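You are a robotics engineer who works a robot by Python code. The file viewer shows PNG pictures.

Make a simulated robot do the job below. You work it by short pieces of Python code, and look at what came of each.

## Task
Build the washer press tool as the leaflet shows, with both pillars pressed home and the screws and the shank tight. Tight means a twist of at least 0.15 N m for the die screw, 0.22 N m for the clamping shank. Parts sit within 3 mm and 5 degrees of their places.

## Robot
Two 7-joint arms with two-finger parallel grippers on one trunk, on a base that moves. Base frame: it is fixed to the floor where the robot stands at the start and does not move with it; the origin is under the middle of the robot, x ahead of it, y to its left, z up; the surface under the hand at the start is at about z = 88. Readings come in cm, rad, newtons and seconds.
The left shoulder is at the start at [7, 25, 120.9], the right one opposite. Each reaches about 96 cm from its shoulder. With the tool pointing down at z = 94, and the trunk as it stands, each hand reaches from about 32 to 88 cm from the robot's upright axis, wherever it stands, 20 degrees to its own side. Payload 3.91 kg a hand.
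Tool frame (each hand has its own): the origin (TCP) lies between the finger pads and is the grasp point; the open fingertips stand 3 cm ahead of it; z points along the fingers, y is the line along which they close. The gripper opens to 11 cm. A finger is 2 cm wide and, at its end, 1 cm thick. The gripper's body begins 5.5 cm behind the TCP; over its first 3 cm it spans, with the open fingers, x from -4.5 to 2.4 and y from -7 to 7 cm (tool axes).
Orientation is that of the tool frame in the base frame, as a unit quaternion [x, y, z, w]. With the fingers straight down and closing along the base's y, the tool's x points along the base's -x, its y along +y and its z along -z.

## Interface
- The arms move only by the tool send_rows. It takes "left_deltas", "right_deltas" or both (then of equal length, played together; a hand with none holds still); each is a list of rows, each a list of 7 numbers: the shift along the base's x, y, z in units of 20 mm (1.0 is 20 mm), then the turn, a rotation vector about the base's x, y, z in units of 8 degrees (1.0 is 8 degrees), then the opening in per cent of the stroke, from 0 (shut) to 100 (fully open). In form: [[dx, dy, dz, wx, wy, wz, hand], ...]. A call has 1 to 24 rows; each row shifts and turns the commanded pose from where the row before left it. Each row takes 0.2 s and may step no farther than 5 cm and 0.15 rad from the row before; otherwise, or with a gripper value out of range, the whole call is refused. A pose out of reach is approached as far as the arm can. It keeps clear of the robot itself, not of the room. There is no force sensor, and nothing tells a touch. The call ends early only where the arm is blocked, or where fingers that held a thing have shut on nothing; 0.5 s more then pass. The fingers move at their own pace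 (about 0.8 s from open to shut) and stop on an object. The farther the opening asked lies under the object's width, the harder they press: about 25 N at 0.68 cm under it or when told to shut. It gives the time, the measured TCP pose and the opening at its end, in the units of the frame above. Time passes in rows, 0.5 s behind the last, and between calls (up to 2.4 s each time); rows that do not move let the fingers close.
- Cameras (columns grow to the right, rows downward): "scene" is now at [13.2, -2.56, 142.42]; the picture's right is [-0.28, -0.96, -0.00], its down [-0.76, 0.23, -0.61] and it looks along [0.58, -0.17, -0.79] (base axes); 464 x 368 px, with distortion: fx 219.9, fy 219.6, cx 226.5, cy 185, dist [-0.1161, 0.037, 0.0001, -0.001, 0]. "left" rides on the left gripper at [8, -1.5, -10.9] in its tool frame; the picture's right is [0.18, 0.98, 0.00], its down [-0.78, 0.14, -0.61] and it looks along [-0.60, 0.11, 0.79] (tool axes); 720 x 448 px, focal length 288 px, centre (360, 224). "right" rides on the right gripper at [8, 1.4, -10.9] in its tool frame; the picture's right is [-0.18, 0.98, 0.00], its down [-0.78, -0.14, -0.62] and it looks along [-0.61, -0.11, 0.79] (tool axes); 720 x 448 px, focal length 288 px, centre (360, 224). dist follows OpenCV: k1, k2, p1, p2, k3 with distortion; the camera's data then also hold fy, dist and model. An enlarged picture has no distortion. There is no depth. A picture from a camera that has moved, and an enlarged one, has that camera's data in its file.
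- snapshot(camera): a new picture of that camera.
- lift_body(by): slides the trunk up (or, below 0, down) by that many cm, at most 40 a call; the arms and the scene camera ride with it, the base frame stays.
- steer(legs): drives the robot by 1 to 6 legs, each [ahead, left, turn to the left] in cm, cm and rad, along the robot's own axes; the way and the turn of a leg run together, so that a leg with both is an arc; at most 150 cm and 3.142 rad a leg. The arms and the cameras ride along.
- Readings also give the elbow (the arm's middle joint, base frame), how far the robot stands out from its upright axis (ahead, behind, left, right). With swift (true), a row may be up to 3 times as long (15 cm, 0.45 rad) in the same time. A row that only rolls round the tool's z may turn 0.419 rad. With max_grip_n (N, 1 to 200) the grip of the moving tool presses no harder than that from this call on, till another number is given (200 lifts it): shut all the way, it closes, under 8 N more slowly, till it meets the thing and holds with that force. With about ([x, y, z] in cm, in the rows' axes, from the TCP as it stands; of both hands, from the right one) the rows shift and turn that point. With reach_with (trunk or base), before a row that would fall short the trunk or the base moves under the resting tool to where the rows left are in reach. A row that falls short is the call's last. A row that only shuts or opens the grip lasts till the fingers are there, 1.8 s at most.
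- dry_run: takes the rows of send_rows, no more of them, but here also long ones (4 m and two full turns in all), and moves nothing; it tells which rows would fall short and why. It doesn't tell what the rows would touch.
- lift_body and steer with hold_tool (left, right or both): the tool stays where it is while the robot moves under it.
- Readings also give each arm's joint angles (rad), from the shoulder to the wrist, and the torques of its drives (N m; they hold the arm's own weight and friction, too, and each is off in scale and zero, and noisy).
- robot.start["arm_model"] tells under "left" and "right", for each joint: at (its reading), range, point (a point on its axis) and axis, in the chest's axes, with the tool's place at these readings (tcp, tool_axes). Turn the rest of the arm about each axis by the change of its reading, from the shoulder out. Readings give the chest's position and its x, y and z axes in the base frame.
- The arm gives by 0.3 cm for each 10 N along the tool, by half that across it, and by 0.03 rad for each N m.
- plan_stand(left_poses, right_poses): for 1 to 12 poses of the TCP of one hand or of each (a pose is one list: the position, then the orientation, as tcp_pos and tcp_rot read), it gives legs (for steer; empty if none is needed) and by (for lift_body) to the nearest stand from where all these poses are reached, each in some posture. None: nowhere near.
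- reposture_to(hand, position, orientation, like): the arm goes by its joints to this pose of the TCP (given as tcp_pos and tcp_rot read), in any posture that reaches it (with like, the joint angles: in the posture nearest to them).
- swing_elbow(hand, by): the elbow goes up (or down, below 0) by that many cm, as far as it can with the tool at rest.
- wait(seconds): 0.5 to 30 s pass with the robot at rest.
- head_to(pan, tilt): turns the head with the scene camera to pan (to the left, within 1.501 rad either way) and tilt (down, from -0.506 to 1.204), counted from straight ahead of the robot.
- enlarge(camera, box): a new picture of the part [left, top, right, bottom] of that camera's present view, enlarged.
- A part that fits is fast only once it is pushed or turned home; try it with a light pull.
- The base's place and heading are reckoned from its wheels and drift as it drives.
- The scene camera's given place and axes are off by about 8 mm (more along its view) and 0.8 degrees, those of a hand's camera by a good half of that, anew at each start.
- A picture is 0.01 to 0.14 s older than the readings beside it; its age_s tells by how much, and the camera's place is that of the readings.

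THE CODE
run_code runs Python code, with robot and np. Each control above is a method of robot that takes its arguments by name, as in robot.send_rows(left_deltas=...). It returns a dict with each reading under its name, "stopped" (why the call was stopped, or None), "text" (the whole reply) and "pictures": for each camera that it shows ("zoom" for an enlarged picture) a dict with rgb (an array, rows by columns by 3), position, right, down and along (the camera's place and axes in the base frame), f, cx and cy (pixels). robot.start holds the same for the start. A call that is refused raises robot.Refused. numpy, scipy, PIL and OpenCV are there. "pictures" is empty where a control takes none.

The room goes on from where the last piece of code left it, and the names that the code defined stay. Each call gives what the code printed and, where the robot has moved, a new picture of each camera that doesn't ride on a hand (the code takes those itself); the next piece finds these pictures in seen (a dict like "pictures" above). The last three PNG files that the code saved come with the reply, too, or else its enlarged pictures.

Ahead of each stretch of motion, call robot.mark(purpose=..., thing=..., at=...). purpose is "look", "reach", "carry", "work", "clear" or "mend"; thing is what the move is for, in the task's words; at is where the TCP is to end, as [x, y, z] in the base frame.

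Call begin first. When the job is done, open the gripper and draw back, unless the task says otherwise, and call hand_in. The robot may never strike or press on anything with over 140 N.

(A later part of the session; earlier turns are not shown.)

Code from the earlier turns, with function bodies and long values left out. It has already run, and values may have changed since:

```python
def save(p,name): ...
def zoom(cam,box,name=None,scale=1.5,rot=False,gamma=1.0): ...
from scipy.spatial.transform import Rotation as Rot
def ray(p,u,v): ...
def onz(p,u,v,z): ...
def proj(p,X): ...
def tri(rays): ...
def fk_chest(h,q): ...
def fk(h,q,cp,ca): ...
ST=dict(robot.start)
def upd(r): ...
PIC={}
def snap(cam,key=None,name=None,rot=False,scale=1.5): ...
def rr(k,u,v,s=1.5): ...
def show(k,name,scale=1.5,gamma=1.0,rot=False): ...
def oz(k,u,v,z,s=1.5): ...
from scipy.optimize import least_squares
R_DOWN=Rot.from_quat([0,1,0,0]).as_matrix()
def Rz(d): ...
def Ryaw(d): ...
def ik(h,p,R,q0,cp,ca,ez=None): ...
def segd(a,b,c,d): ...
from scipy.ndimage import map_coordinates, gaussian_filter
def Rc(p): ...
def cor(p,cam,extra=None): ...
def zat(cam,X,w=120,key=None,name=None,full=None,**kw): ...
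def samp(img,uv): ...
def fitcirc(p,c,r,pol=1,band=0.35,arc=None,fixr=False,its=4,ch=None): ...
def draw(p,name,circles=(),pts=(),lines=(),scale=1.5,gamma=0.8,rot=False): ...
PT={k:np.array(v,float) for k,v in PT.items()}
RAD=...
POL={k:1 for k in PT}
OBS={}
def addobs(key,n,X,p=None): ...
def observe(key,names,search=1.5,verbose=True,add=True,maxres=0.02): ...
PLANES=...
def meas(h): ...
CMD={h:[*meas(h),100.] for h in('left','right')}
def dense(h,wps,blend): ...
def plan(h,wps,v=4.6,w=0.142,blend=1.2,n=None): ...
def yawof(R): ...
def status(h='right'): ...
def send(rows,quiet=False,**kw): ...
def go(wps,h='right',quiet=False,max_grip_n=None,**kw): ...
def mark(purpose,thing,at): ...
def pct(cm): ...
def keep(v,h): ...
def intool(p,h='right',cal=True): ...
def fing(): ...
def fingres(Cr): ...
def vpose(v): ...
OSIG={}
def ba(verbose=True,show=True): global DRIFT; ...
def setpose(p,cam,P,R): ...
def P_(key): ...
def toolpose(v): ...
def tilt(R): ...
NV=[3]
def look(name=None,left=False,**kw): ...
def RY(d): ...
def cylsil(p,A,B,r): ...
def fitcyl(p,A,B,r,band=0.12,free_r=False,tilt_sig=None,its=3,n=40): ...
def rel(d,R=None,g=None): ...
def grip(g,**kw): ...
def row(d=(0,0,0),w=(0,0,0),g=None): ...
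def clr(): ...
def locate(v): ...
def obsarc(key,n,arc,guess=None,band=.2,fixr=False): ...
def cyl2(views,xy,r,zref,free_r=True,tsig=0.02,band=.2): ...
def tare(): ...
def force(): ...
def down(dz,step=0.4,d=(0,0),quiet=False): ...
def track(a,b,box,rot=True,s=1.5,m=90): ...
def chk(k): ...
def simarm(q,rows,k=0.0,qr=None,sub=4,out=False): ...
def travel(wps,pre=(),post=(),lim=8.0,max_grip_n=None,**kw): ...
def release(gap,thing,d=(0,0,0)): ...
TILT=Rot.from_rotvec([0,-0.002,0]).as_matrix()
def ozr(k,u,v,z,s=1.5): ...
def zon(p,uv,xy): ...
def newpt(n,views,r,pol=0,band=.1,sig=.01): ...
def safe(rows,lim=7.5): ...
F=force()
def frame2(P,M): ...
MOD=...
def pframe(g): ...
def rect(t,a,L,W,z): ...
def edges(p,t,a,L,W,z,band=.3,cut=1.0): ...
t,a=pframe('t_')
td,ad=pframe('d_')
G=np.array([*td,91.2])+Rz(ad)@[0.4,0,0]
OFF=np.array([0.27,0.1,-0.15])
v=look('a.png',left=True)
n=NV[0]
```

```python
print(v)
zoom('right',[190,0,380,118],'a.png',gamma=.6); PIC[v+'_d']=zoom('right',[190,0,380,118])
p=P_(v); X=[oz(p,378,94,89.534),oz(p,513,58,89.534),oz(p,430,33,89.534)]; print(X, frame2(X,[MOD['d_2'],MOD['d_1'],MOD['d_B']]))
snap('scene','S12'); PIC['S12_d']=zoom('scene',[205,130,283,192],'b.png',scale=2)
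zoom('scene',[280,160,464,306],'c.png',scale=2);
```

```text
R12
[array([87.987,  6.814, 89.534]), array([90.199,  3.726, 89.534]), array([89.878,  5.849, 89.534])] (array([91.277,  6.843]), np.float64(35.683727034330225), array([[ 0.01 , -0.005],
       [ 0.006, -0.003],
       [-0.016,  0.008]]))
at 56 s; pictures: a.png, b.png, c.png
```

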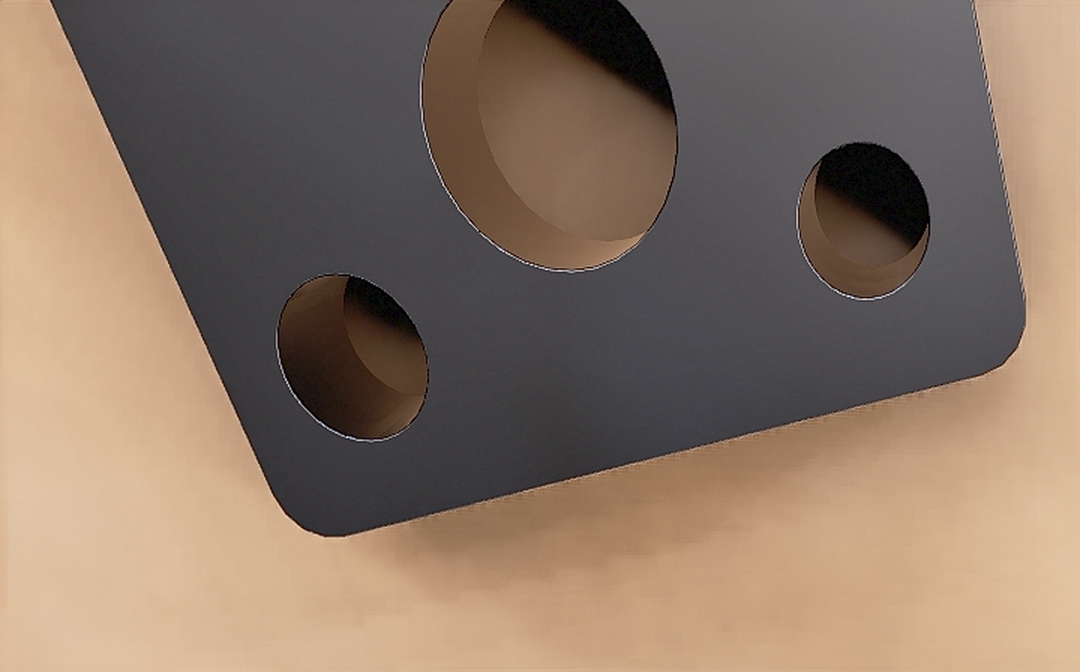

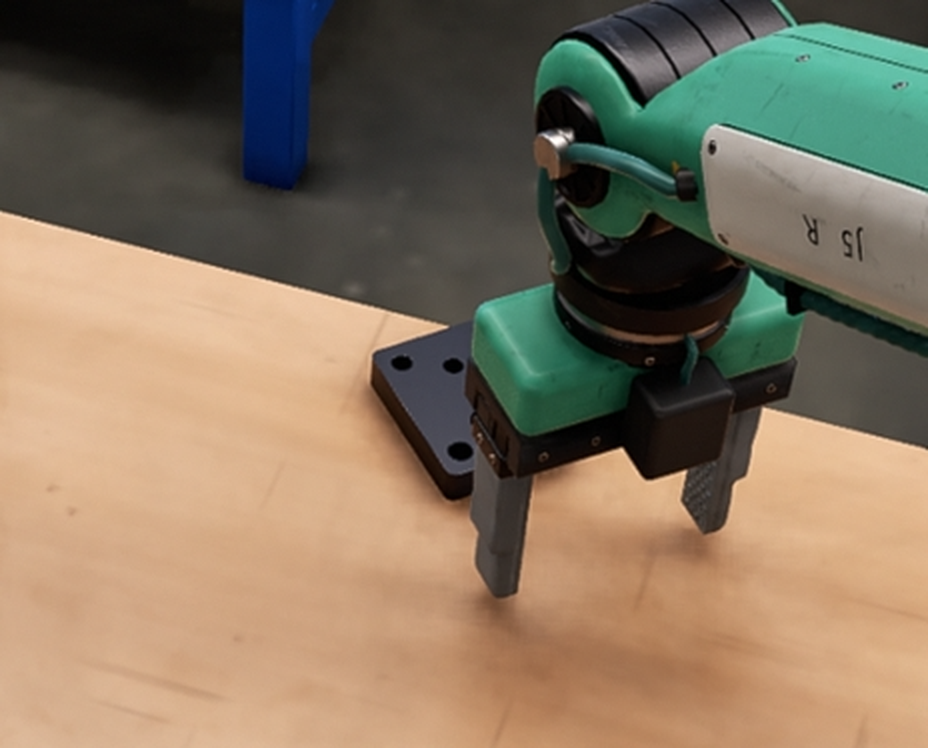

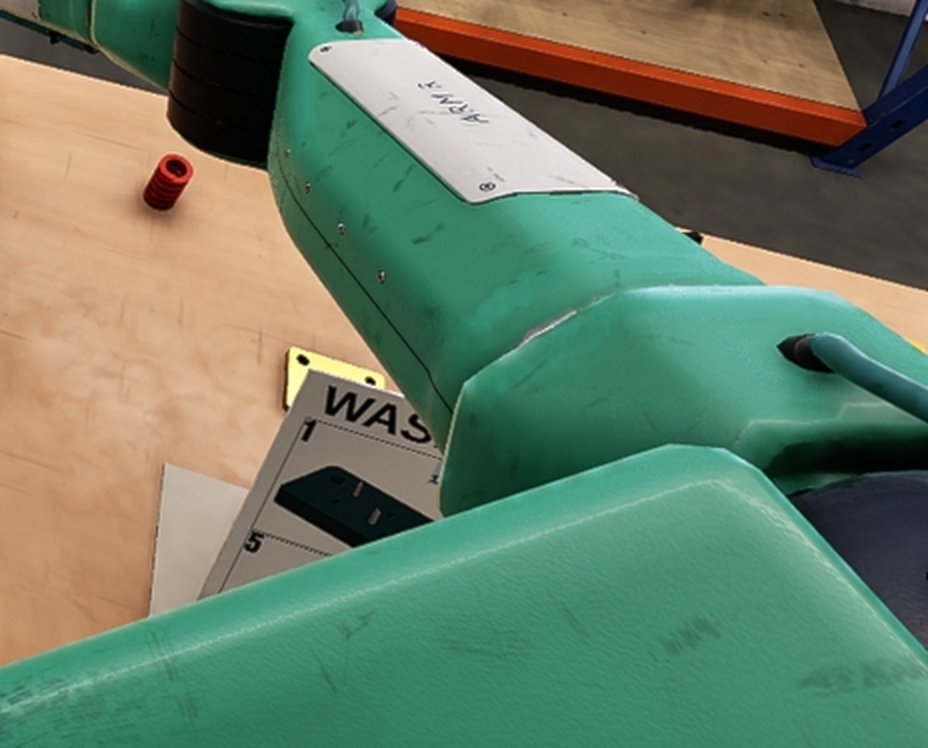

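```python
for n_ in [k for k in list(PT) if k.startswith('d_')]:
    PT['o'+n_]=PT[n_]; 
    for (w,m) in list(OBS):
        if m==n_: OBS[(w,'o'+n_)]=OBS.pop((w,m))
PLANES.append(['od_1','od_2','od_3','od_4','od_B','od_S'])
def setpart(g,t,a,z):
    for n_ in MOD:
        if n_.startswith(g): PT[n_]=np.array([*(np.array(t)+Rz(a)[:2,:2]@MOD[n_]),z])
RAD.update(d_1=.447,d_2=.525,d_3=.447,d_4=.425,d_B=.84,d_S=.44,y_2=.447,y_3=.525,y_4=.447,y_1=.425,y_B=.84,y_S=.44)
td,ad=np.array([91.277,6.843]),35.68; setpart('d_',td,ad,89.534)
def RP(a,pitch): return TILT@Rz(a)@Rot.from_euler('y',-pitch,degrees=True).as_matrix()@Rz(-180)@R_DOWN
Rg=RP(ad,15); print(Rg[:,2])
G=np.array([*td,88.35])+Rz(ad)@[0.3,0,0]-3*Rg[:,2]; OFF=np.array([0.31,0.12,-0.07]); print(G)
wps=[rel((0.8,0.6,5)),(G+OFF+[0,0,8.6],Rg,pct(8))]
rows=plan('right',wps); t=robot.dry_run(right_deltas=rows.tolist())['text']; print(t); safe(rows)
if t.startswith('every'):
    mark('reach','die (it lies farther out now)',G); travel(wps)
    v=look('a.png'); print(toolpose(v)[0]-G)
```

```text
[ 0.212  0.151 -0.966]
[90.884  6.565 91.247]
every row is in reach
  rows 5 pred q [ 1.185  0.388 -1.486  0.589 -1.745  0.976  0.083] elbow [ 58. -17. 131.] [ 59. -17. 131.] min clearance 18.4 end [21.2 21.9] [21.2 21.9]
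  rows 5 pred q [ 1.185  0.388 -1.486  0.589 -1.745  0.976  0.083] elbow [ 58. -17. 131.] [ 59. -17. 131.] min clearance 18.4 end [21.2 21.9] [21.2 21.9]
right t 57.0 pos [90.92  6.46 99.93] err [-0.274 -0.225  0.153] rot err mrad [ 2.2  3.3 -3.1] yaw -144.5 gap 7.98
  q [ 1.187  0.389 -1.485  0.592 -1.744  0.977  0.089] elbow [ 58.44 -17.63 130.68] chest z 144.77 tq [20.3   4.39  5.43  3.62 -0.1  -0.13 -0.03]
[ 0.087 -0.078  8.67 ]
at 57 s; pictures: scene, a.png
```

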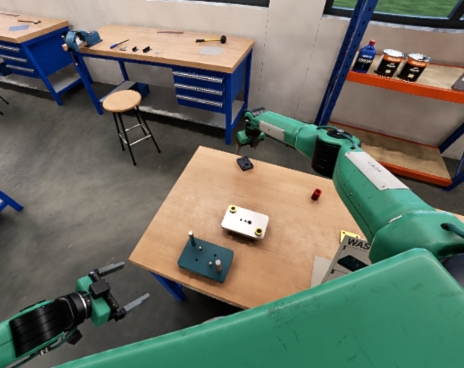

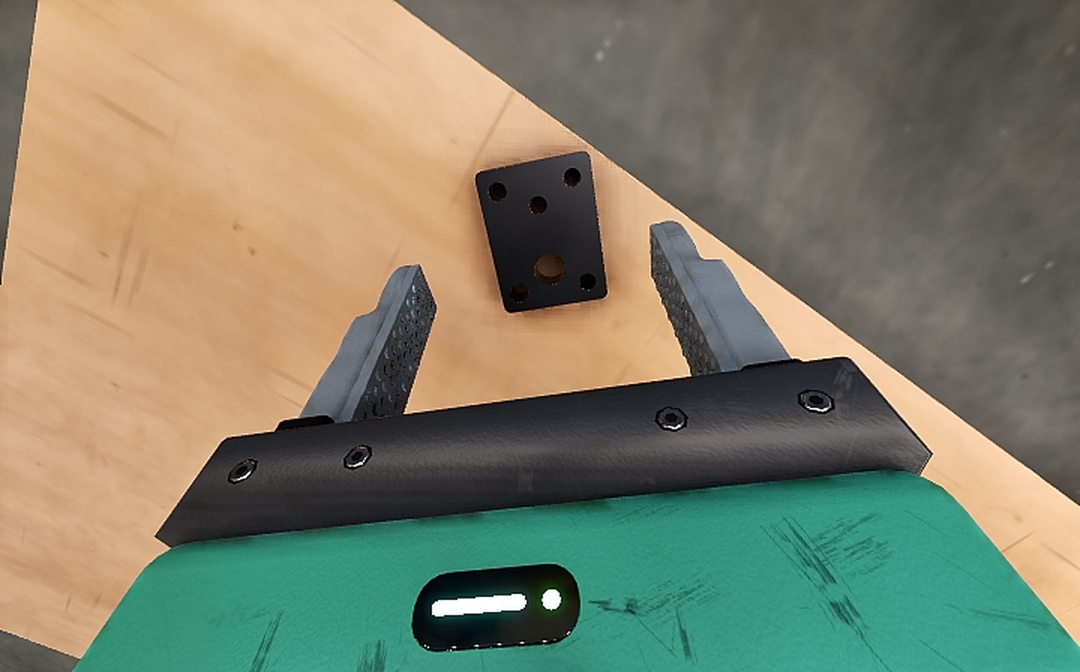

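```python
def fitpart(keys,g,t,a,z,names=None,band=.2,free_z=False,free_tilt=False,its=3,rectLW=None,verbose=True):
    """rigid fit of a plate's holes to edge points; returns origin, rotation"""
    names=names or [n for n in MOD if n.startswith(g)]; o=np.array([*t,z],float); R=Rz(a) if np.ndim(a)==0 else a
    ang=np.linspace(0,2*np.pi,48,endpoint=False); D=np.stack([np.cos(ang),np.sin(ang),0*ang],1)
    ps=[P_(k) if isinstance(k,str) else k for k in keys]; imgs=[gaussian_filter(np.sqrt(p['rgb'].astype(float)+4),(.8,.8,0)) for p in ps]
    for it in range(its):
        O=[];Dr=[];Cn=[];Rr=[]
        for p,img in zip(ps,imgs):
            for n in names:
                c=np.array([*MOD[n],DZ.get(n,0)]); s=np.linspace(-band,band,61); X=o+(c+D[:,None]*(RAD[n]+s)[None,:,None])@R.T
                gI=np.linalg.norm(np.gradient(samp(img,proj(p,X.reshape(-1,3))).reshape(48,61,3),axis=1),axis=2); ok=~np.isnan(gI).any(1)
                if ok.sum()<8: continue
                gI=gaussian_filter(gI[ok],(.7,1.5)); k=gI.argmax(1); E=X[ok][np.arange(ok.sum()),k]
                O+=[p['position']]*len(E); Dr+=list(E-p['position']); Cn+=[c]*len(E); Rr+=[RAD[n]]*len(E)
        O,Dr,Cn,Rr=map(np.array,(O,Dr,Cn,Rr))
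        def pose(x): return o+[x[0],x[1],x[3]*free_z],Rot.from_rotvec([x[4]*free_tilt,x[5]*free_tilt,x[2]]).as_matrix()@R
        def f(x):
            o2,R2=pose(x); Ol=(O-o2)@R2; Dl=Dr@R2; Q=Ol+Dl*((Cn[:,2]-Ol[:,2])/Dl[:,2])[:,None]; return np.linalg.norm(Q[:,:2]-Cn[:,:2],axis=1)-Rr-x[6]
        s=least_squares(f,np.zeros(7),loss='cauchy',f_scale=.015); o,R=pose(s.x); band=max(band*.5,.05)
    if verbose: print(g,'origin',o,'yaw %.2f'%np.degrees(np.arctan2(R[1,0],R[0,0])),'normal mrad',(R[:2,2]*1e3).round(1),'dr %.3f res %.4f'%(s.x[6],np.median(abs(s.fun))))
    return o,R
DZ=dict(t_bB=1.38,t_bS=1.38)
def circs(g,o,R): return [(o+R@[*MOD[n],DZ.get(n,0)],RAD[n]) for n in MOD if n.startswith(g)]
zat('right',[*td,89.5],w=200,key=v+'_d'); o,R=fitpart([v+'_d'],'d_',td,ad,89.534,band=.25)
print(o-toolpose(v)[0]-(np.array([*td,89.534])-G))
def lift(by):
    r=upd(robot.lift_body(by=by))
    for h in CMD: CMD[h][0]=CMD[h][0]+[0,0,by]
    status()
if np.linalg.norm(o[:2]-td)<.4:
    lift(-8); v=look('a.png'); print(toolpose(v)[0]-G,clr())
    zat('right',[*td,89.5],w=280,key=v+'_d'); o,R=fitpart([v+'_d'],'d_',td,ad,89.534,band=.25,free_z=True); draw(P_(v+'_d'),'b.png',circs('d_',o,R),gamma=.6)
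    print(o-toolpose(v)[0]-(np.array([*td,89.534])-G),yawof(toolpose(v)[1]))
```

```text
d_ origin [91.333  6.795 89.534] yaw 35.77 normal mrad [0. 0.] dr 0.003 res 0.0059
[-0.031  0.03  -8.67 ]
right t 58.5 pos [90.91  6.56 91.98] err [-0.284 -0.125  0.203] rot err mrad [-2.5 -2.4 -2.2] yaw -144.4 gap 7.98
  q [ 1.19   0.389 -1.506  0.593 -1.731  0.969  0.091] elbow [ 58.76 -17.18 123.09] chest z 136.94 tq [20.47  3.68  5.9   3.04  0.05 -0.21 -0.1 ]
[ 0.009 -0.045  0.829] (np.float64(14.5), np.float64(16.7))
d_ origin [91.234  6.83  89.599] yaw 35.68 normal mrad [0. 0.] dr 0.002 res 0.0045
[-0.052  0.032 -0.764] -144.44224702109423
at 58 s; pictures: scene, a.png, b.png
```

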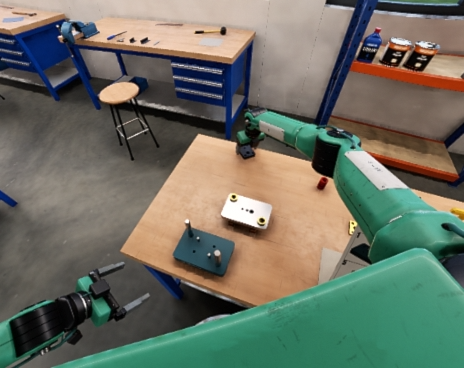

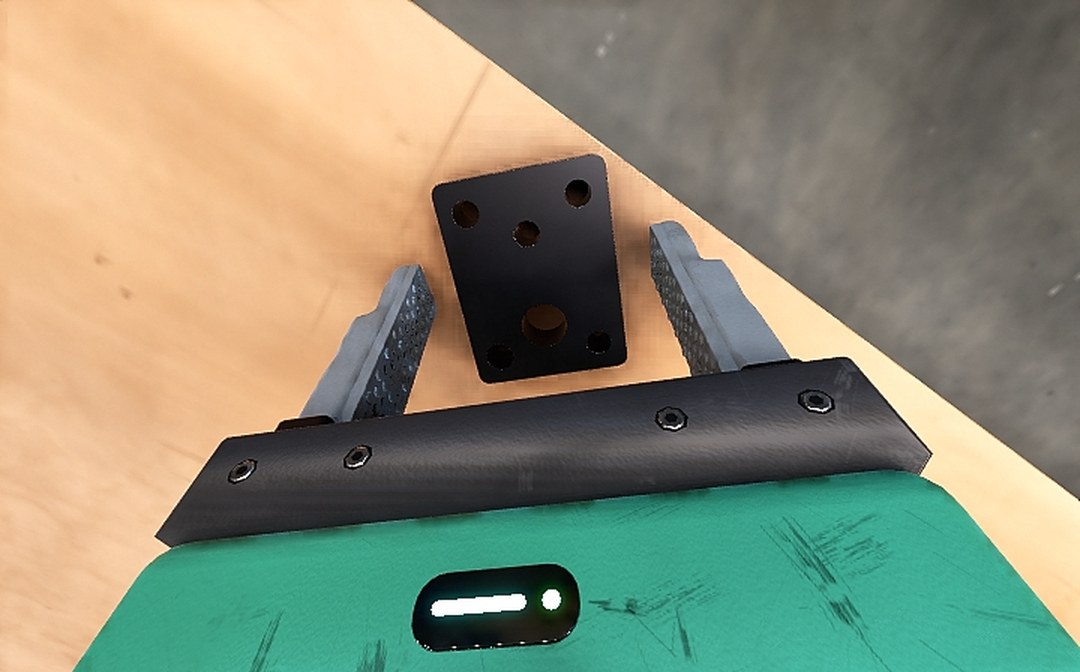

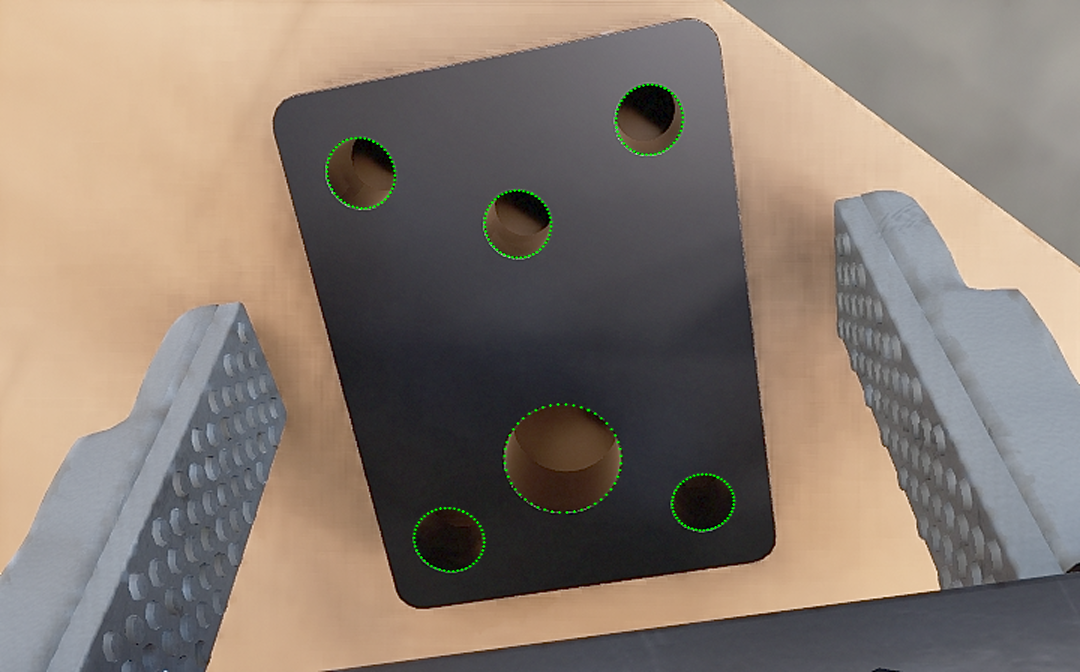

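```python
send({'right':[row((-0.05,0.03,-0.45),g=pct(7.3)),row((0,0,-0.4),g=pct(6.7)),row(g=0)]}); tare()
assert 5.4<ST['right_finger_gap']<5.9
tb,ab=pframe('b_')
mark('carry','die',[*tb,97.5])
lift(8); force()
v=look('a.png')
Pt,Rt=toolpose(v); dt=Rg.T@(np.array([*td,89.534])-G+[0,0,.08]); o0=Pt+Rt@dt
zat('right',o0,w=280,key=v+'_d'); o,R=fitpart([v+'_d'],'d_',o0[:2],ad,o0[2],band=.25,free_z=True,free_tilt=True,its=4); draw(P_(v+'_d'),'b.png',circs('d_',o,R),gamma=.6)
HELD=(Rt.T@(o-Pt),Rt.T@R); print(HELD[0],dt)
```

```text
right t 59.8 pos [90.88  6.56 91.13] err [-0.264 -0.155  0.203] rot err mrad [-2.1  1.9  0.1] yaw -144.3 gap 5.79
  q [ 1.18   0.37  -1.501  0.553 -1.723  0.96   0.065] elbow [ 58.41 -16.78 122.67] chest z 136.96 tq [19.51  3.55  5.14  2.85 -0.03 -0.24 -0.06]
b_ [41.595 13.115] 81.97 max err 0.007 z 90.689
right t 61.4 pos [90.74  6.71 98.92] err [-0.404 -0.005 -0.007] rot err mrad [-1.2  6.4 -1.4] yaw -144.4 gap 5.79
  q [ 1.183  0.372 -1.517  0.56  -1.712  0.956  0.072] elbow [ 58.14 -16.87 130.65] chest z 144.88 tq [23.68  4.8   6.19  3.64 -0.26 -0.26  0.01]
  force on tool N [ 1.8  1.4 -7.1] dtq7 0.07
d_ origin [91.314  7.011 97.383] yaw 35.72 normal mrad [ 2.7 -0.3] dr 0.007 res 0.0051
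[ 0.141 -0.003  1.671] [0.039 0.001 1.701]
at 61 s; pictures: scene, a.png, b.png
```

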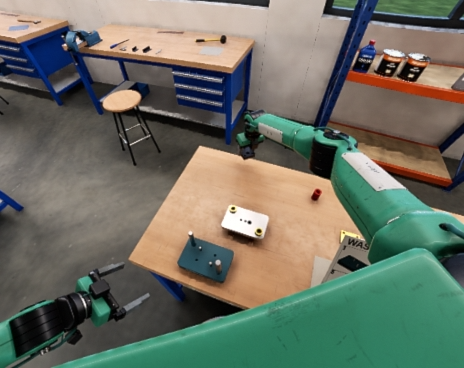

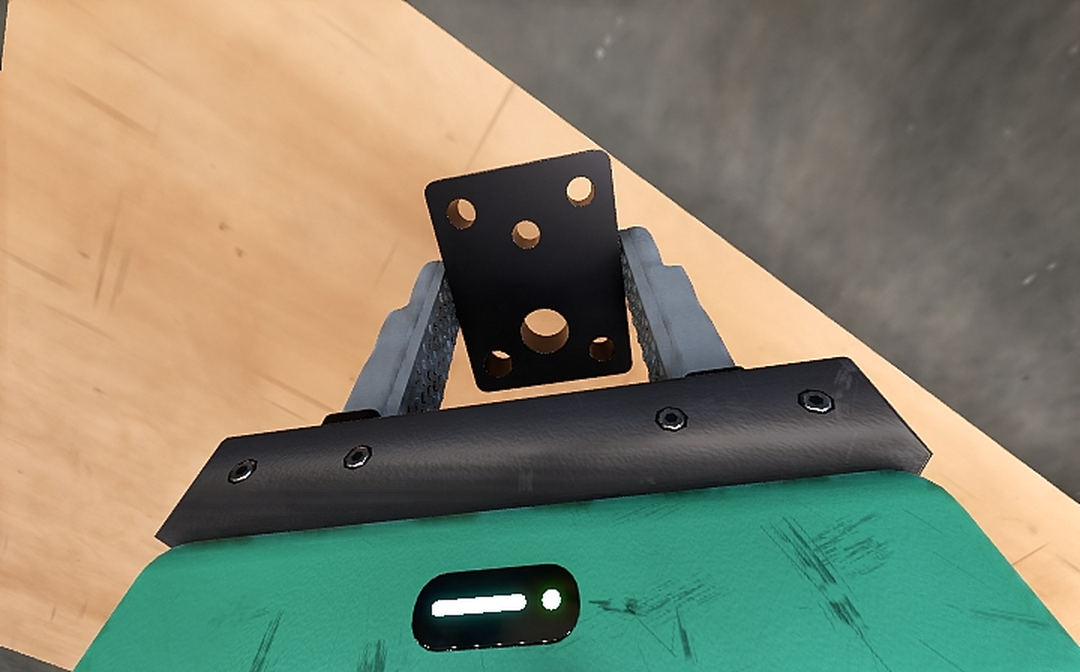

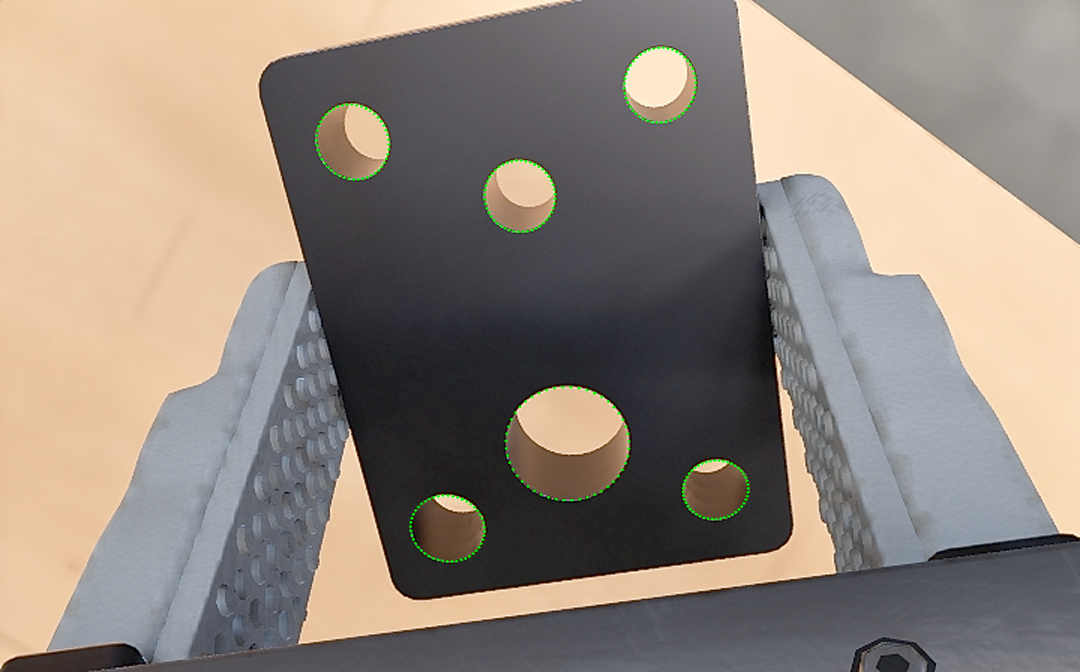

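```python
def toolfor(o,R):
    Rt=R@HELD[1].T; return np.array(o)-Rt@HELD[0],Rt
Pd,Rd=toolfor([*tb,95.9],Rz(ab)); OFF=np.array([0.28,0.12,0.0])
wps=[((86,7.5,103),),((52,11.5,107),TILT@Rd),((*(Pd+OFF)[:2],107),),(Pd+OFF+[0,0,4],),(Pd+OFF,)]
safe(plan('right',wps+[(Pd+OFF-[0,0,3.5],)]))
travel(wps,v=4.4)
v=look('a.png',left=True); print(clr()); n=NV[0]
zat('left',(41.6,13.1,93.5),w=170,key=f'L{n}_b',name='b.png',rot=True);
```

```text
rows 16 pred q [ 1.     0.507 -1.856  1.916 -2.449  1.068  0.725] elbow [ 56. -23. 125.] [ 55. -24. 124.] min clearance 11.4 end [14.3 13. ] [12.6 11.4]
  rows 16 pred q [ 1.047  0.524 -1.834  1.991 -2.405  1.122  0.735] elbow [ 57. -24. 127.] [ 56. -24. 125.] min clearance 13.1 end [16.  14.7] [14.3 13.1]
right t 65.1 pos [41.29 12.54 97.77] err [-0.504 -0.134  0.291] rot err mrad [-1.   3.5 -6.9] yaw -98.6 gap 5.79
  q [ 1.035  0.525 -1.824  1.988 -2.407  1.127  0.733] elbow [ 56.78 -23.94 126.57] chest z 144.96 tq [13.05  3.42  8.99  9.6  -0.44 -0.21 -0.06]
(np.float64(15.7), np.float64(14.3))
at 65 s; pictures: scene, a.png, b.png
```

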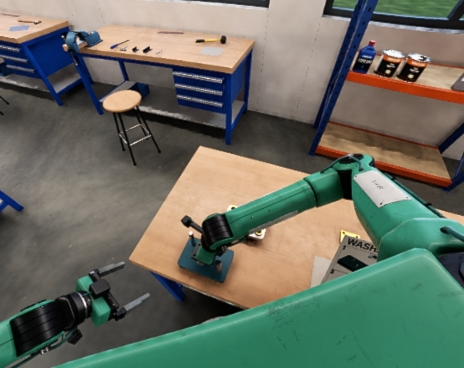

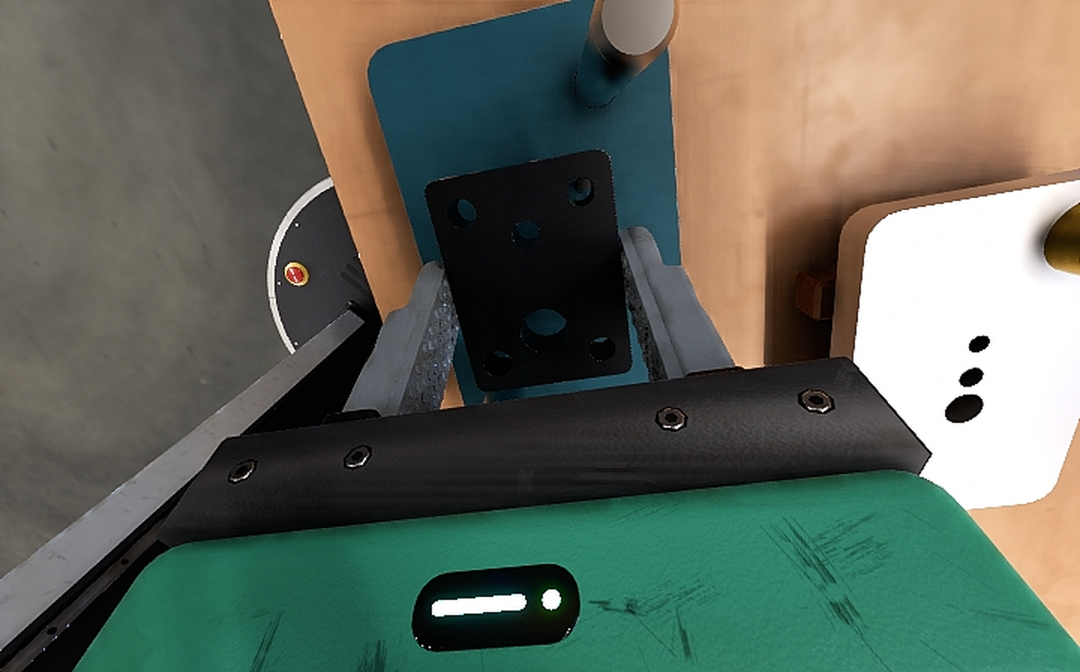

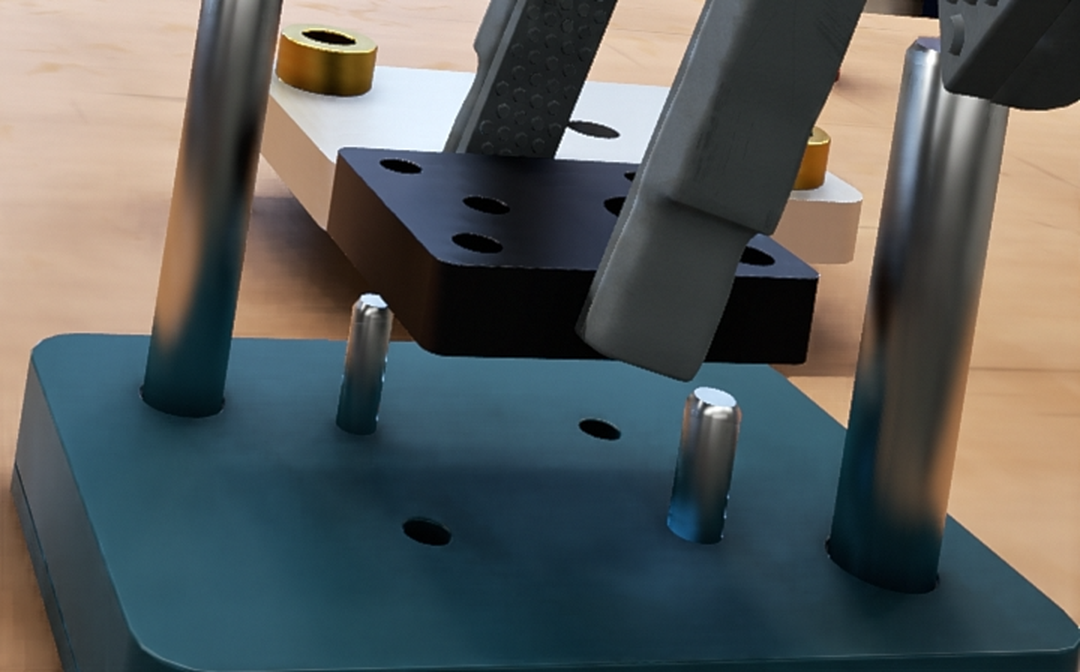

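```python
print([edges(P_(k),tb,ab,18,12,90.69,band=.5,cut=1.8) for k in('L0_base','L1_base','R2_base','R2_base2','L3_b')])
observe(f'L{n}_b',['b_sA','b_sB'],search=.4); POL['w_B']=-1; observe(f'L{n}_b',['w_B'],search=.4)
PT['w_S']=np.array([*(tb+Rz(ab)[:2,:2]@[2.7,-1.9]),PT['w_B'][2]]); RAD['w_S']=.28; POL['w_S']=-1; OSIG['w_S']=.015
locate(f'L{n}')
zat('right',PT['t_hc'],key=v+'_t'); observe(v+'_t',['t_hb','t_hc','t_hs'],search=.5); locate(v)
PIC[v+'_b']=zoom('right',[220,0,500,174],'a.png',gamma=.6); print('base edges',edges(P_(v+'_b'),tb,ab,18,12,90.69,band=.4,cut=1.8))
Pt,Rt=toolpose(v); o0=Pt+Rt@HELD[0]; R0=Rt@HELD[1]
zat('right',o0,w=280,key=v+'_d'); o,R=fitpart([v+'_d'],'d_',o0[:2],R0,o0[2],band=.1,free_z=True,free_tilt=True); print(o0)
fitpart([f'L{n}_b'],'d_',o0[:2],R0,o0[2],names=['d_3','d_4','d_S'],band=.15)
draw(P_(v+'_d'),'b.png',circs('d_',o,R)+[(PT['w_S'],.28)],gamma=.5); draw(P_(f'L{n}_b'),'c.png',circs('d_',o,R)+[(PT['w_S'],.28),(PT['w_B'],.38)],rot=True);
```

```text
[array([8.767, 9.375,   nan, 5.783]), array([8.767, 8.808,   nan, 5.783]), array([8.767, 8.783, 5.783, 5.808]), array([8.767, 8.783, 5.792, 5.808]), array([8.767, 8.767, 5.75 , 5.804])]
L16_b b_sA [43.274 10.047 90.694] r 0.427 res 0.013 n 72 
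L16_b b_sB [40.225 15.979 90.689] r 0.425 res 0.012 n 72 
L16_b w_B [39.516 10.558 93.217] r 0.395 res 0.016 n 72 
locate L16 3 pts, maxres 0.6 mrad [ 0.6  0.3 -0.2] cm [ 0.021 -0.025 -0.072]
R16_t t_hb [58.124 -0.002 91.934] r 0.833 res 0.002 n 72 
R16_t t_hc [58.364  1.687 91.935] r 0.512 res 0.002 n 72 
R16_t t_hs [58.606  3.377 91.934] r 0.432 res 0.002 n 72 
locate R16 3 pts, maxres 0.5 mrad [-0.   0.6  0.1] cm [-0.099  0.035 -0.069]
base edges [8.793   nan 5.773 5.78 ]
d_ origin [41.34  13.163 96.033] yaw 81.57 normal mrad [-3.1  2.9] dr 0.001 res 0.0049
[41.332 13.154 96.048]
d_ origin [41.238 13.229 96.048] yaw 81.56 normal mrad [1.4 0.6] dr -0.027 res 0.0185
at 65 s; pictures: a.png, b.png, c.png
```

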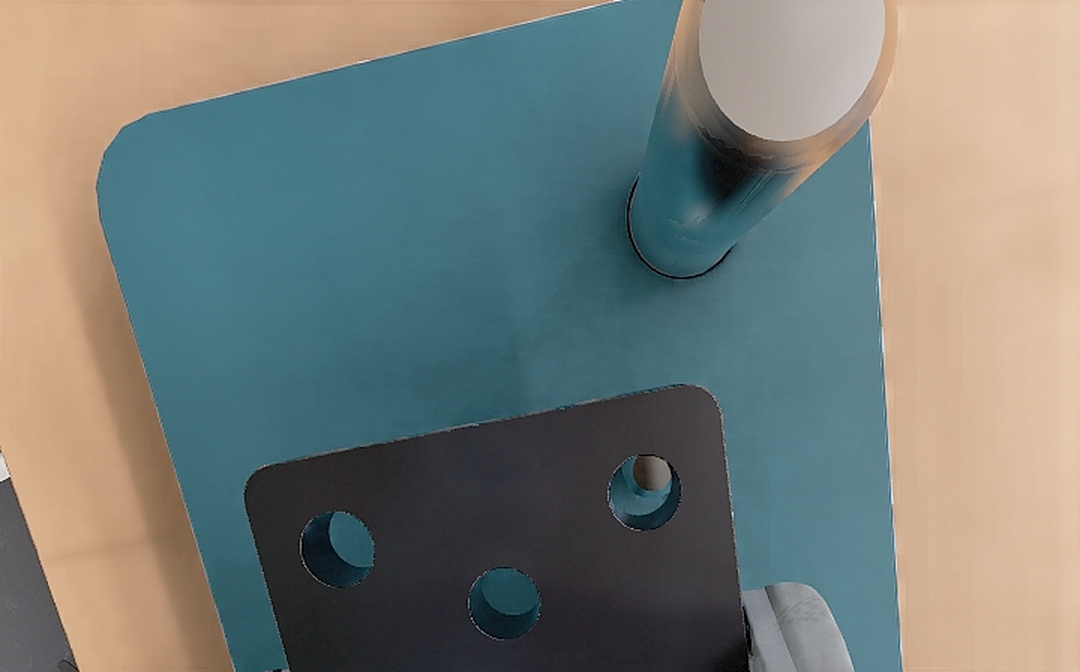

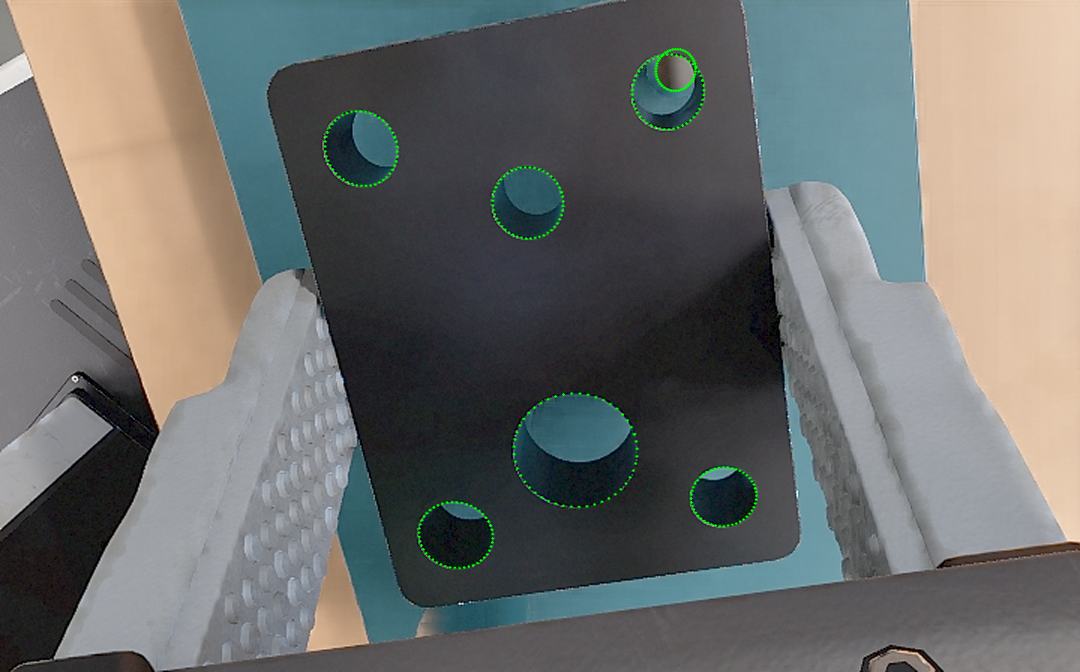

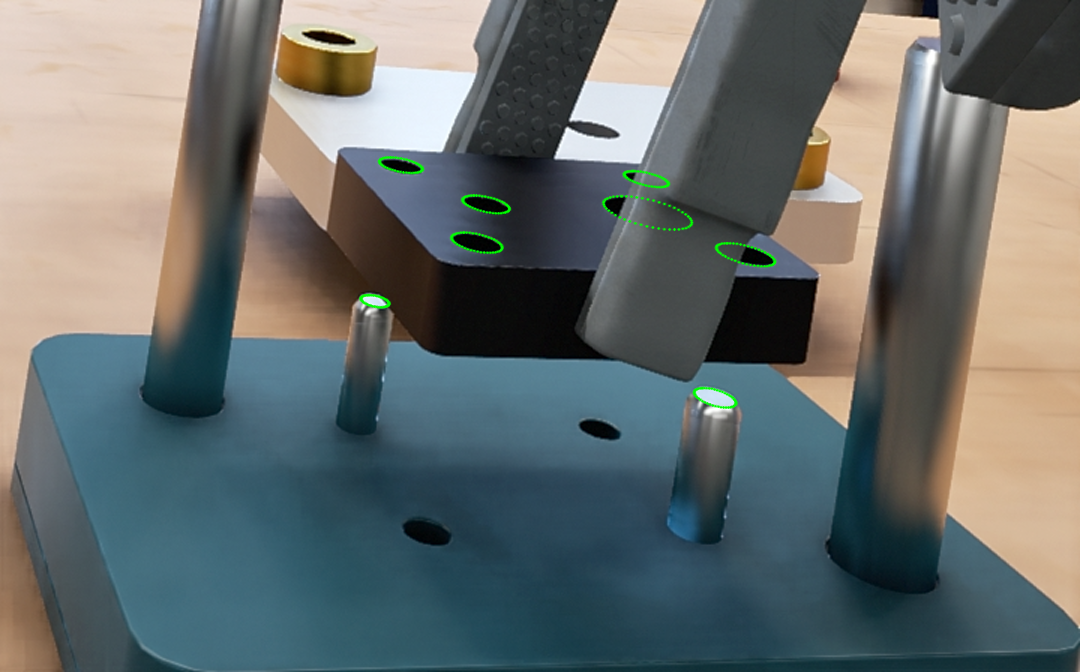

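```python
def heldpose(g,name=None,w=280):
    v=look(); zat('right',PT['t_hc'],key=v+'_t'); observe(v+'_t',['t_hb','t_hc','t_hs'],search=.5,verbose=False); locate(v)
    Pt,Rt=toolpose(v); o0=Pt+Rt@HELD[0]; R0=Rt@HELD[1]
    zat('right',o0,w=w,key=v+'_d'); o,R=fitpart([v+'_d'],g,o0[:2],R0,o0[2],band=.12,free_z=True,free_tilt=True)
    if name: draw(P_(v+'_d'),name,[(PT['w_S'],.28),(PT['w_B'],.38)],gamma=.5)
    return o,R
def yaw(R): return np.degrees(np.arctan2(R[1,0],R[0,0]))
mark('carry','die',Pd-[0,0,3.4])
send({'right':[row((0.26,-0.03,-0.45),(0,0,0.007)),row((0,0,-0.35))]}); tare()
o,R=heldpose('d_','a.png'); e=tb-o[:2]; print(e,ab-yaw(R))
if np.linalg.norm(e)<0.12:
    dz=o[2]-92.49-0.5
    send({'right':[row((*e,-0.1),(0,0,np.radians(ab-yaw(R))))]+[row((0,0,-0.25))]*2+[row((0,0,-(dz-.6)/6))]*6}); force()
    o,R=heldpose('d_','a.png'); zat('left',(41.6,13.1,93.5),w=170,name='b.png',rot=True)
```

```text
right t 66.6 pos [41.8  12.49 96.85] err [-0.254 -0.154  0.171] rot err mrad [-5.2  4.1 -5.4] yaw -98.1 gap 5.79
  q [ 1.03   0.527 -1.829  1.967 -2.405  1.107  0.71 ] elbow [ 56.58 -24.17 126.09] chest z 144.94 tq [14.18  2.43  9.45 10.42 -0.43 -0.22 -0.03]
locate R17 3 pts, maxres 0.5 mrad [ 0.3  0.5 -0.1] cm [-0.067 -0.018 -0.105]
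d_ origin [41.794 13.031 95.145] yaw 82.01 normal mrad [0.2 8.5] dr 0.003 res 0.0054
[-0.199  0.084] -0.04233576993314614
at 67 s; pictures: scene, a.png
```

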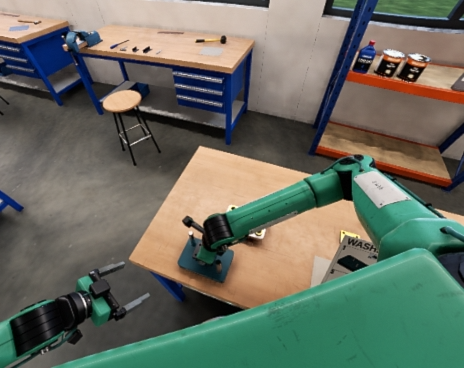

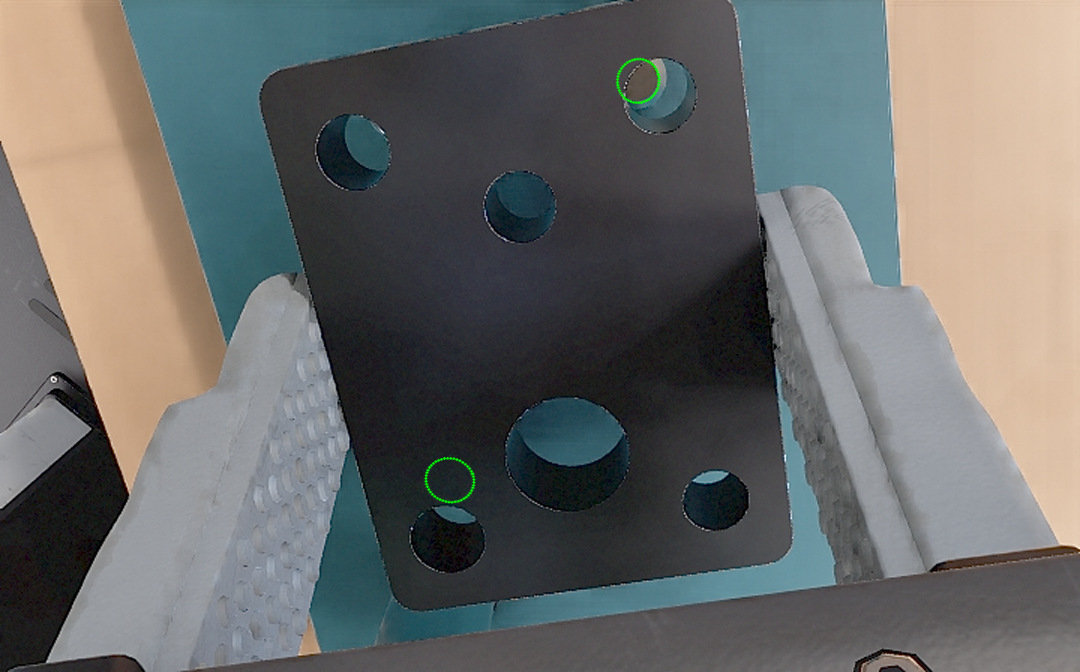

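```python
send({'right':[row((-0.09,0.04,0),(0.0025,0,0))]*2}); tare()
o,R=heldpose('d_','a.png'); e=tb-o[:2]; print(e,ab-yaw(R))
if np.linalg.norm(e)<0.09:
    dz=o[2]-92.49-0.5
    send({'right':[row((*(e*.6),-0.15),(0,0,np.radians(ab-yaw(R))*.6))]+[row((0,0,-0.225))]*2+[row((0,0,-(dz-.6)/6))]*6}); force()
    o,R=heldpose('d_','a.png'); zat('left',(41.6,13.1,93.5),w=170,name='b.png',rot=True)
```

```text
right t 67.3 pos [41.47 12.54 96.82] err [-0.404 -0.184  0.141] rot err mrad [-2.2 -2.4 -3.3] yaw -97.9 gap 5.79
  q [ 1.023  0.527 -1.829  1.972 -2.426  1.108  0.721] elbow [ 56.41 -24.25 126.01] chest z 144.94 tq [13.38  2.26  9.26 10.64 -0.59 -0.16  0.  ]
locate R18 3 pts, maxres 0.5 mrad [ 0.4  0.5 -0.4] cm [-0.071 -0.046 -0.095]
d_ origin [41.528 13.044 95.134] yaw 82.13 normal mrad [-8.4 -0.5] dr 0.001 res 0.0045
[0.067 0.071] -0.16300989655495357
at 67 s; pictures: scene, a.png
```

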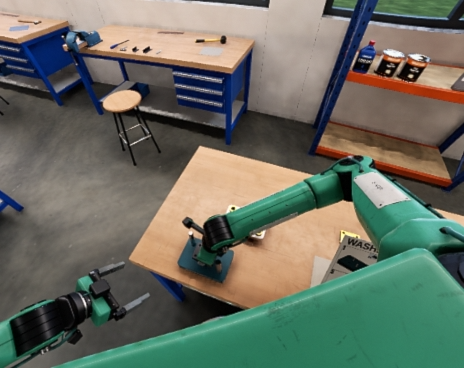

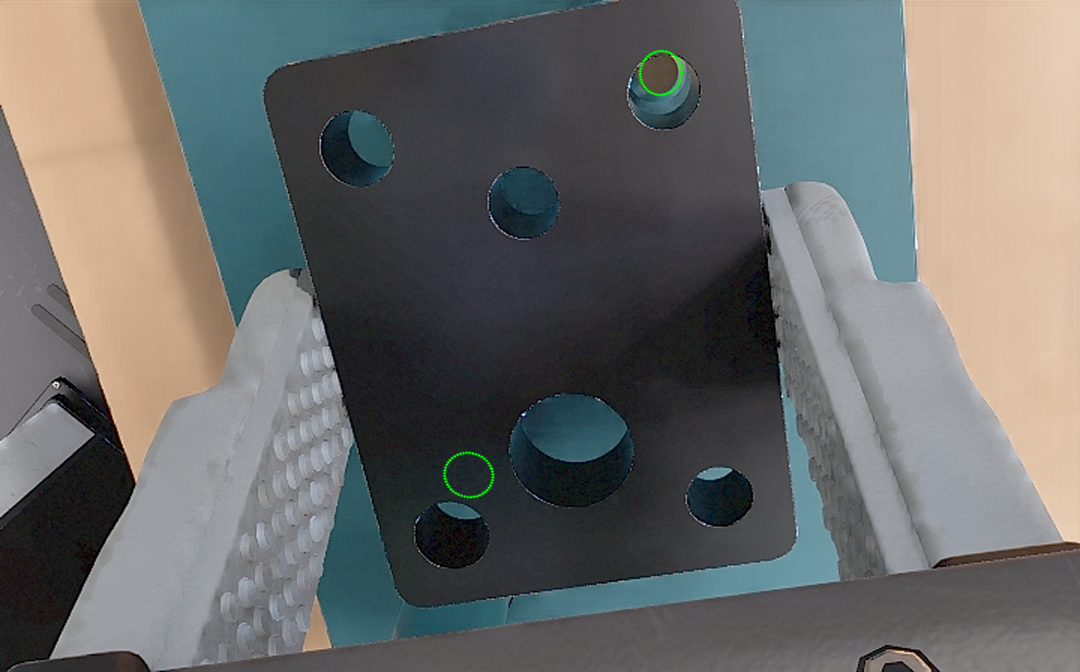

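```python
dz=o[2]-92.49-0.5
send({'right':[row((0.025,0.04,-0.15))]+[row((0,0,-0.225))]*2+[row((0,0,-0.25))]}); F=force()
o,R=heldpose('d_','a.png')
if o[2]<94.6:
    down(o[2]-92.49+0.05,0.4)
    o,R=heldpose('d_','a.png')
zat('left',(41.6,13.1,95),w=190,name='b.png',rot=True);
```

```text
right t 68.5 pos [41.49 12.54 95.88] err [-0.409 -0.224  0.051] rot err mrad [-2.2 -2.  -6.1] yaw -98.1 gap 5.79
  q [ 1.011  0.52  -1.833  1.951 -2.435  1.096  0.716] elbow [ 56.19 -24.13 125.47] chest z 144.94 tq [13.3   1.97  9.28 10.49 -0.68 -0.3  -0.04]
  force on tool N [ 0.  -1.   0.9] dtq7 -0.04
locate R19 3 pts, maxres 0.3 mrad [ 0.3  0.4 -0.3] cm [-0.076  0.015 -0.06 ]
d_ origin [41.58  13.155 94.263] yaw 82.00 normal mrad [-8.2 -1.4] dr -0.001 res 0.0042
right t 69.8 pos [41.5  12.57 94.07] err [-0.399 -0.194  0.064] rot err mrad [-2.2 -2.4 -3.3] yaw -97.9 gap 5.79
  q [ 0.983  0.513 -1.838  1.913 -2.457  1.07   0.709] elbow [ 55.82 -23.93 124.81] chest z 144.94 tq [13.39  2.43  9.16 10.78 -0.45 -0.4  -0.1 ]
  force on tool N [ 0.4 -0.1  0. ] dtq7 -0.10
locate R20 3 pts, maxres 0.3 mrad [ 0.4  0.3 -0.3] cm [-0.054  0.015 -0.066]
d_ origin [41.569 13.15  92.481] yaw 82.04 normal mrad [2.5 4.3] dr -0.000 res 0.0053
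at 70 s; pictures: scene, a.png, b.png
```

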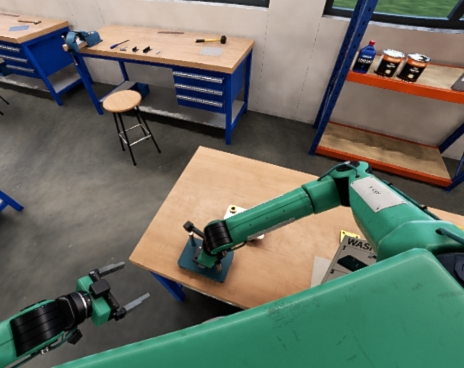

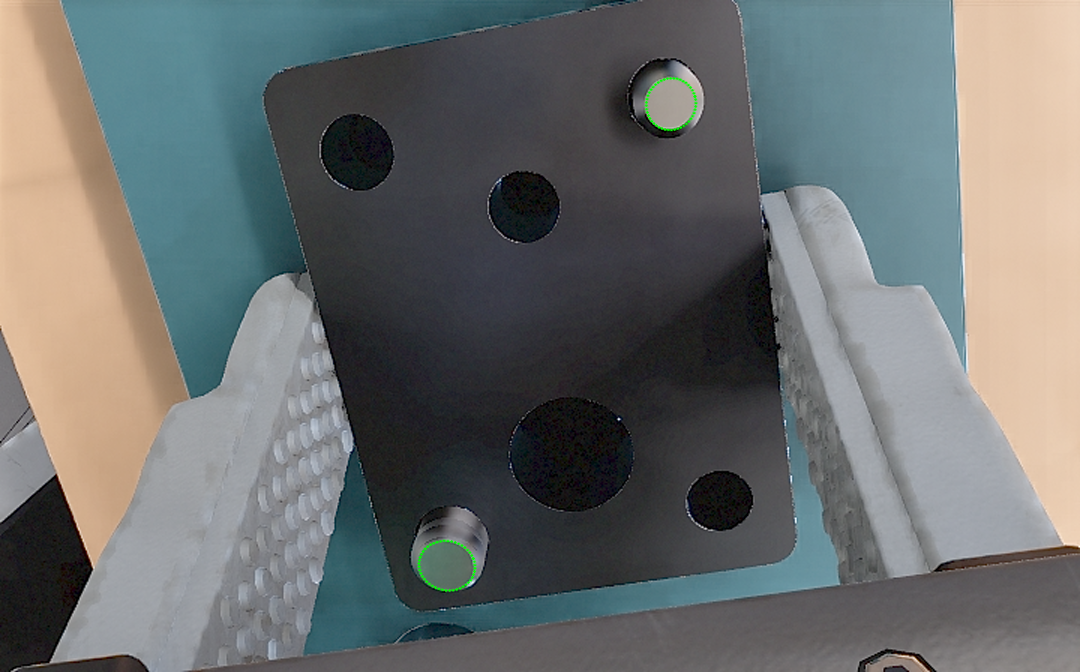

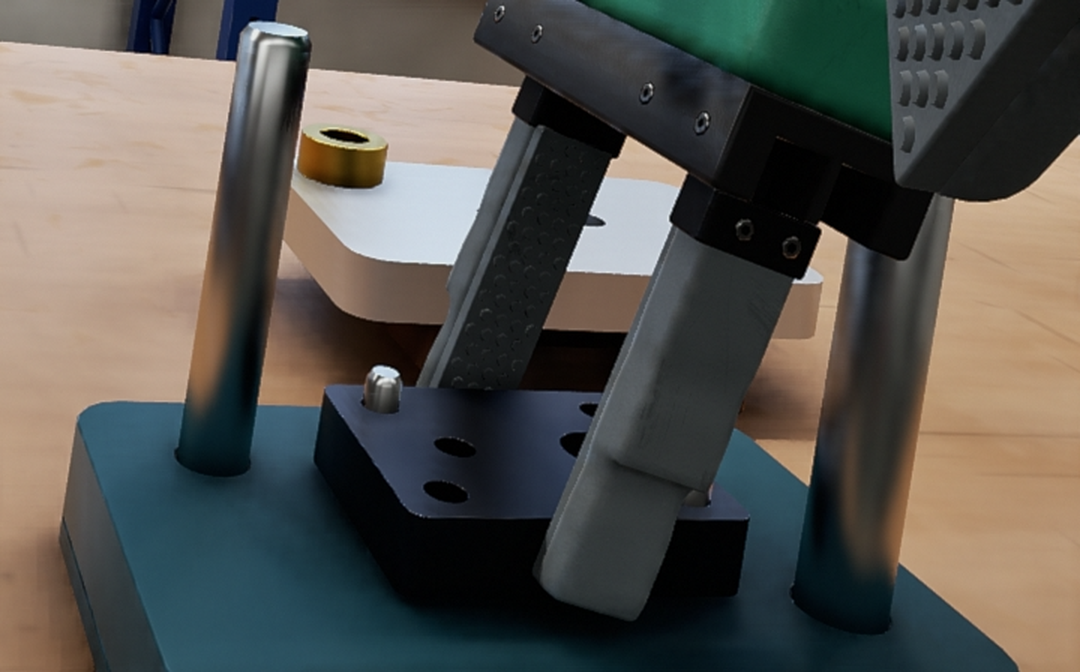

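```python
release(7.8,'die',d=(0,0,-0.05))
ty,ay=pframe('y_'); G=np.array([*ty,91.0])+Rz(ay)@[0.1,0,0]; OFF=np.array([0.3,0.12,-0.15])
mark('reach','brass plate',G)
c=CMD['right'][0]
travel([((c[0],c[1],106.5),),((52,5,107),RY(-140)),((59,-18,105),RY(-215)),(G+OFF+[0,0,9],RY(ay-180)),(G+OFF+[0,0,3.0],)])
v=look('a.png',left=True); print(toolpose(v)[0]-G,tilt(toolpose(v)[1]),clr())
n=NV[0]; zat('left',(41.6,13.1,95),w=200,key=f'L{n}_b',name='b.png',rot=True)
zat('right',[*ty,88.9],w=240,key=v+'_y',name='c.png');
```

```text
y_ [ 59.998 -39.972] -98.96 max err 0.003 z 88.925
  rows 29 pred q [ 0.773  1.513 -1.675  1.717 -1.804  0.695  2.529] elbow [ 42. -56. 142.] [ 42. -56. 142.] min clearance 12.3 end [28.1 12.4] [27.8 12.3]
right t 78.3 pos [ 59.85 -40.14  94.02] err [-0.433 -0.189  0.17 ] rot err mrad [ 1.3  0.5 -2.1] yaw 80.9 gap 7.79
  q [ 0.7    1.518 -1.597  1.731 -1.831  0.696  2.548] elbow [ 42.03 -56.08 141.61] chest z 144.83 tq [ 3.97 16.13  6.97  2.99 -0.02  0.31 -0.02]
[-0.089 -0.118  3.058] [2.5 0.4] (np.float64(27.9), np.float64(12.2))
at 78 s; pictures: scene, a.png, b.png, c.png
```

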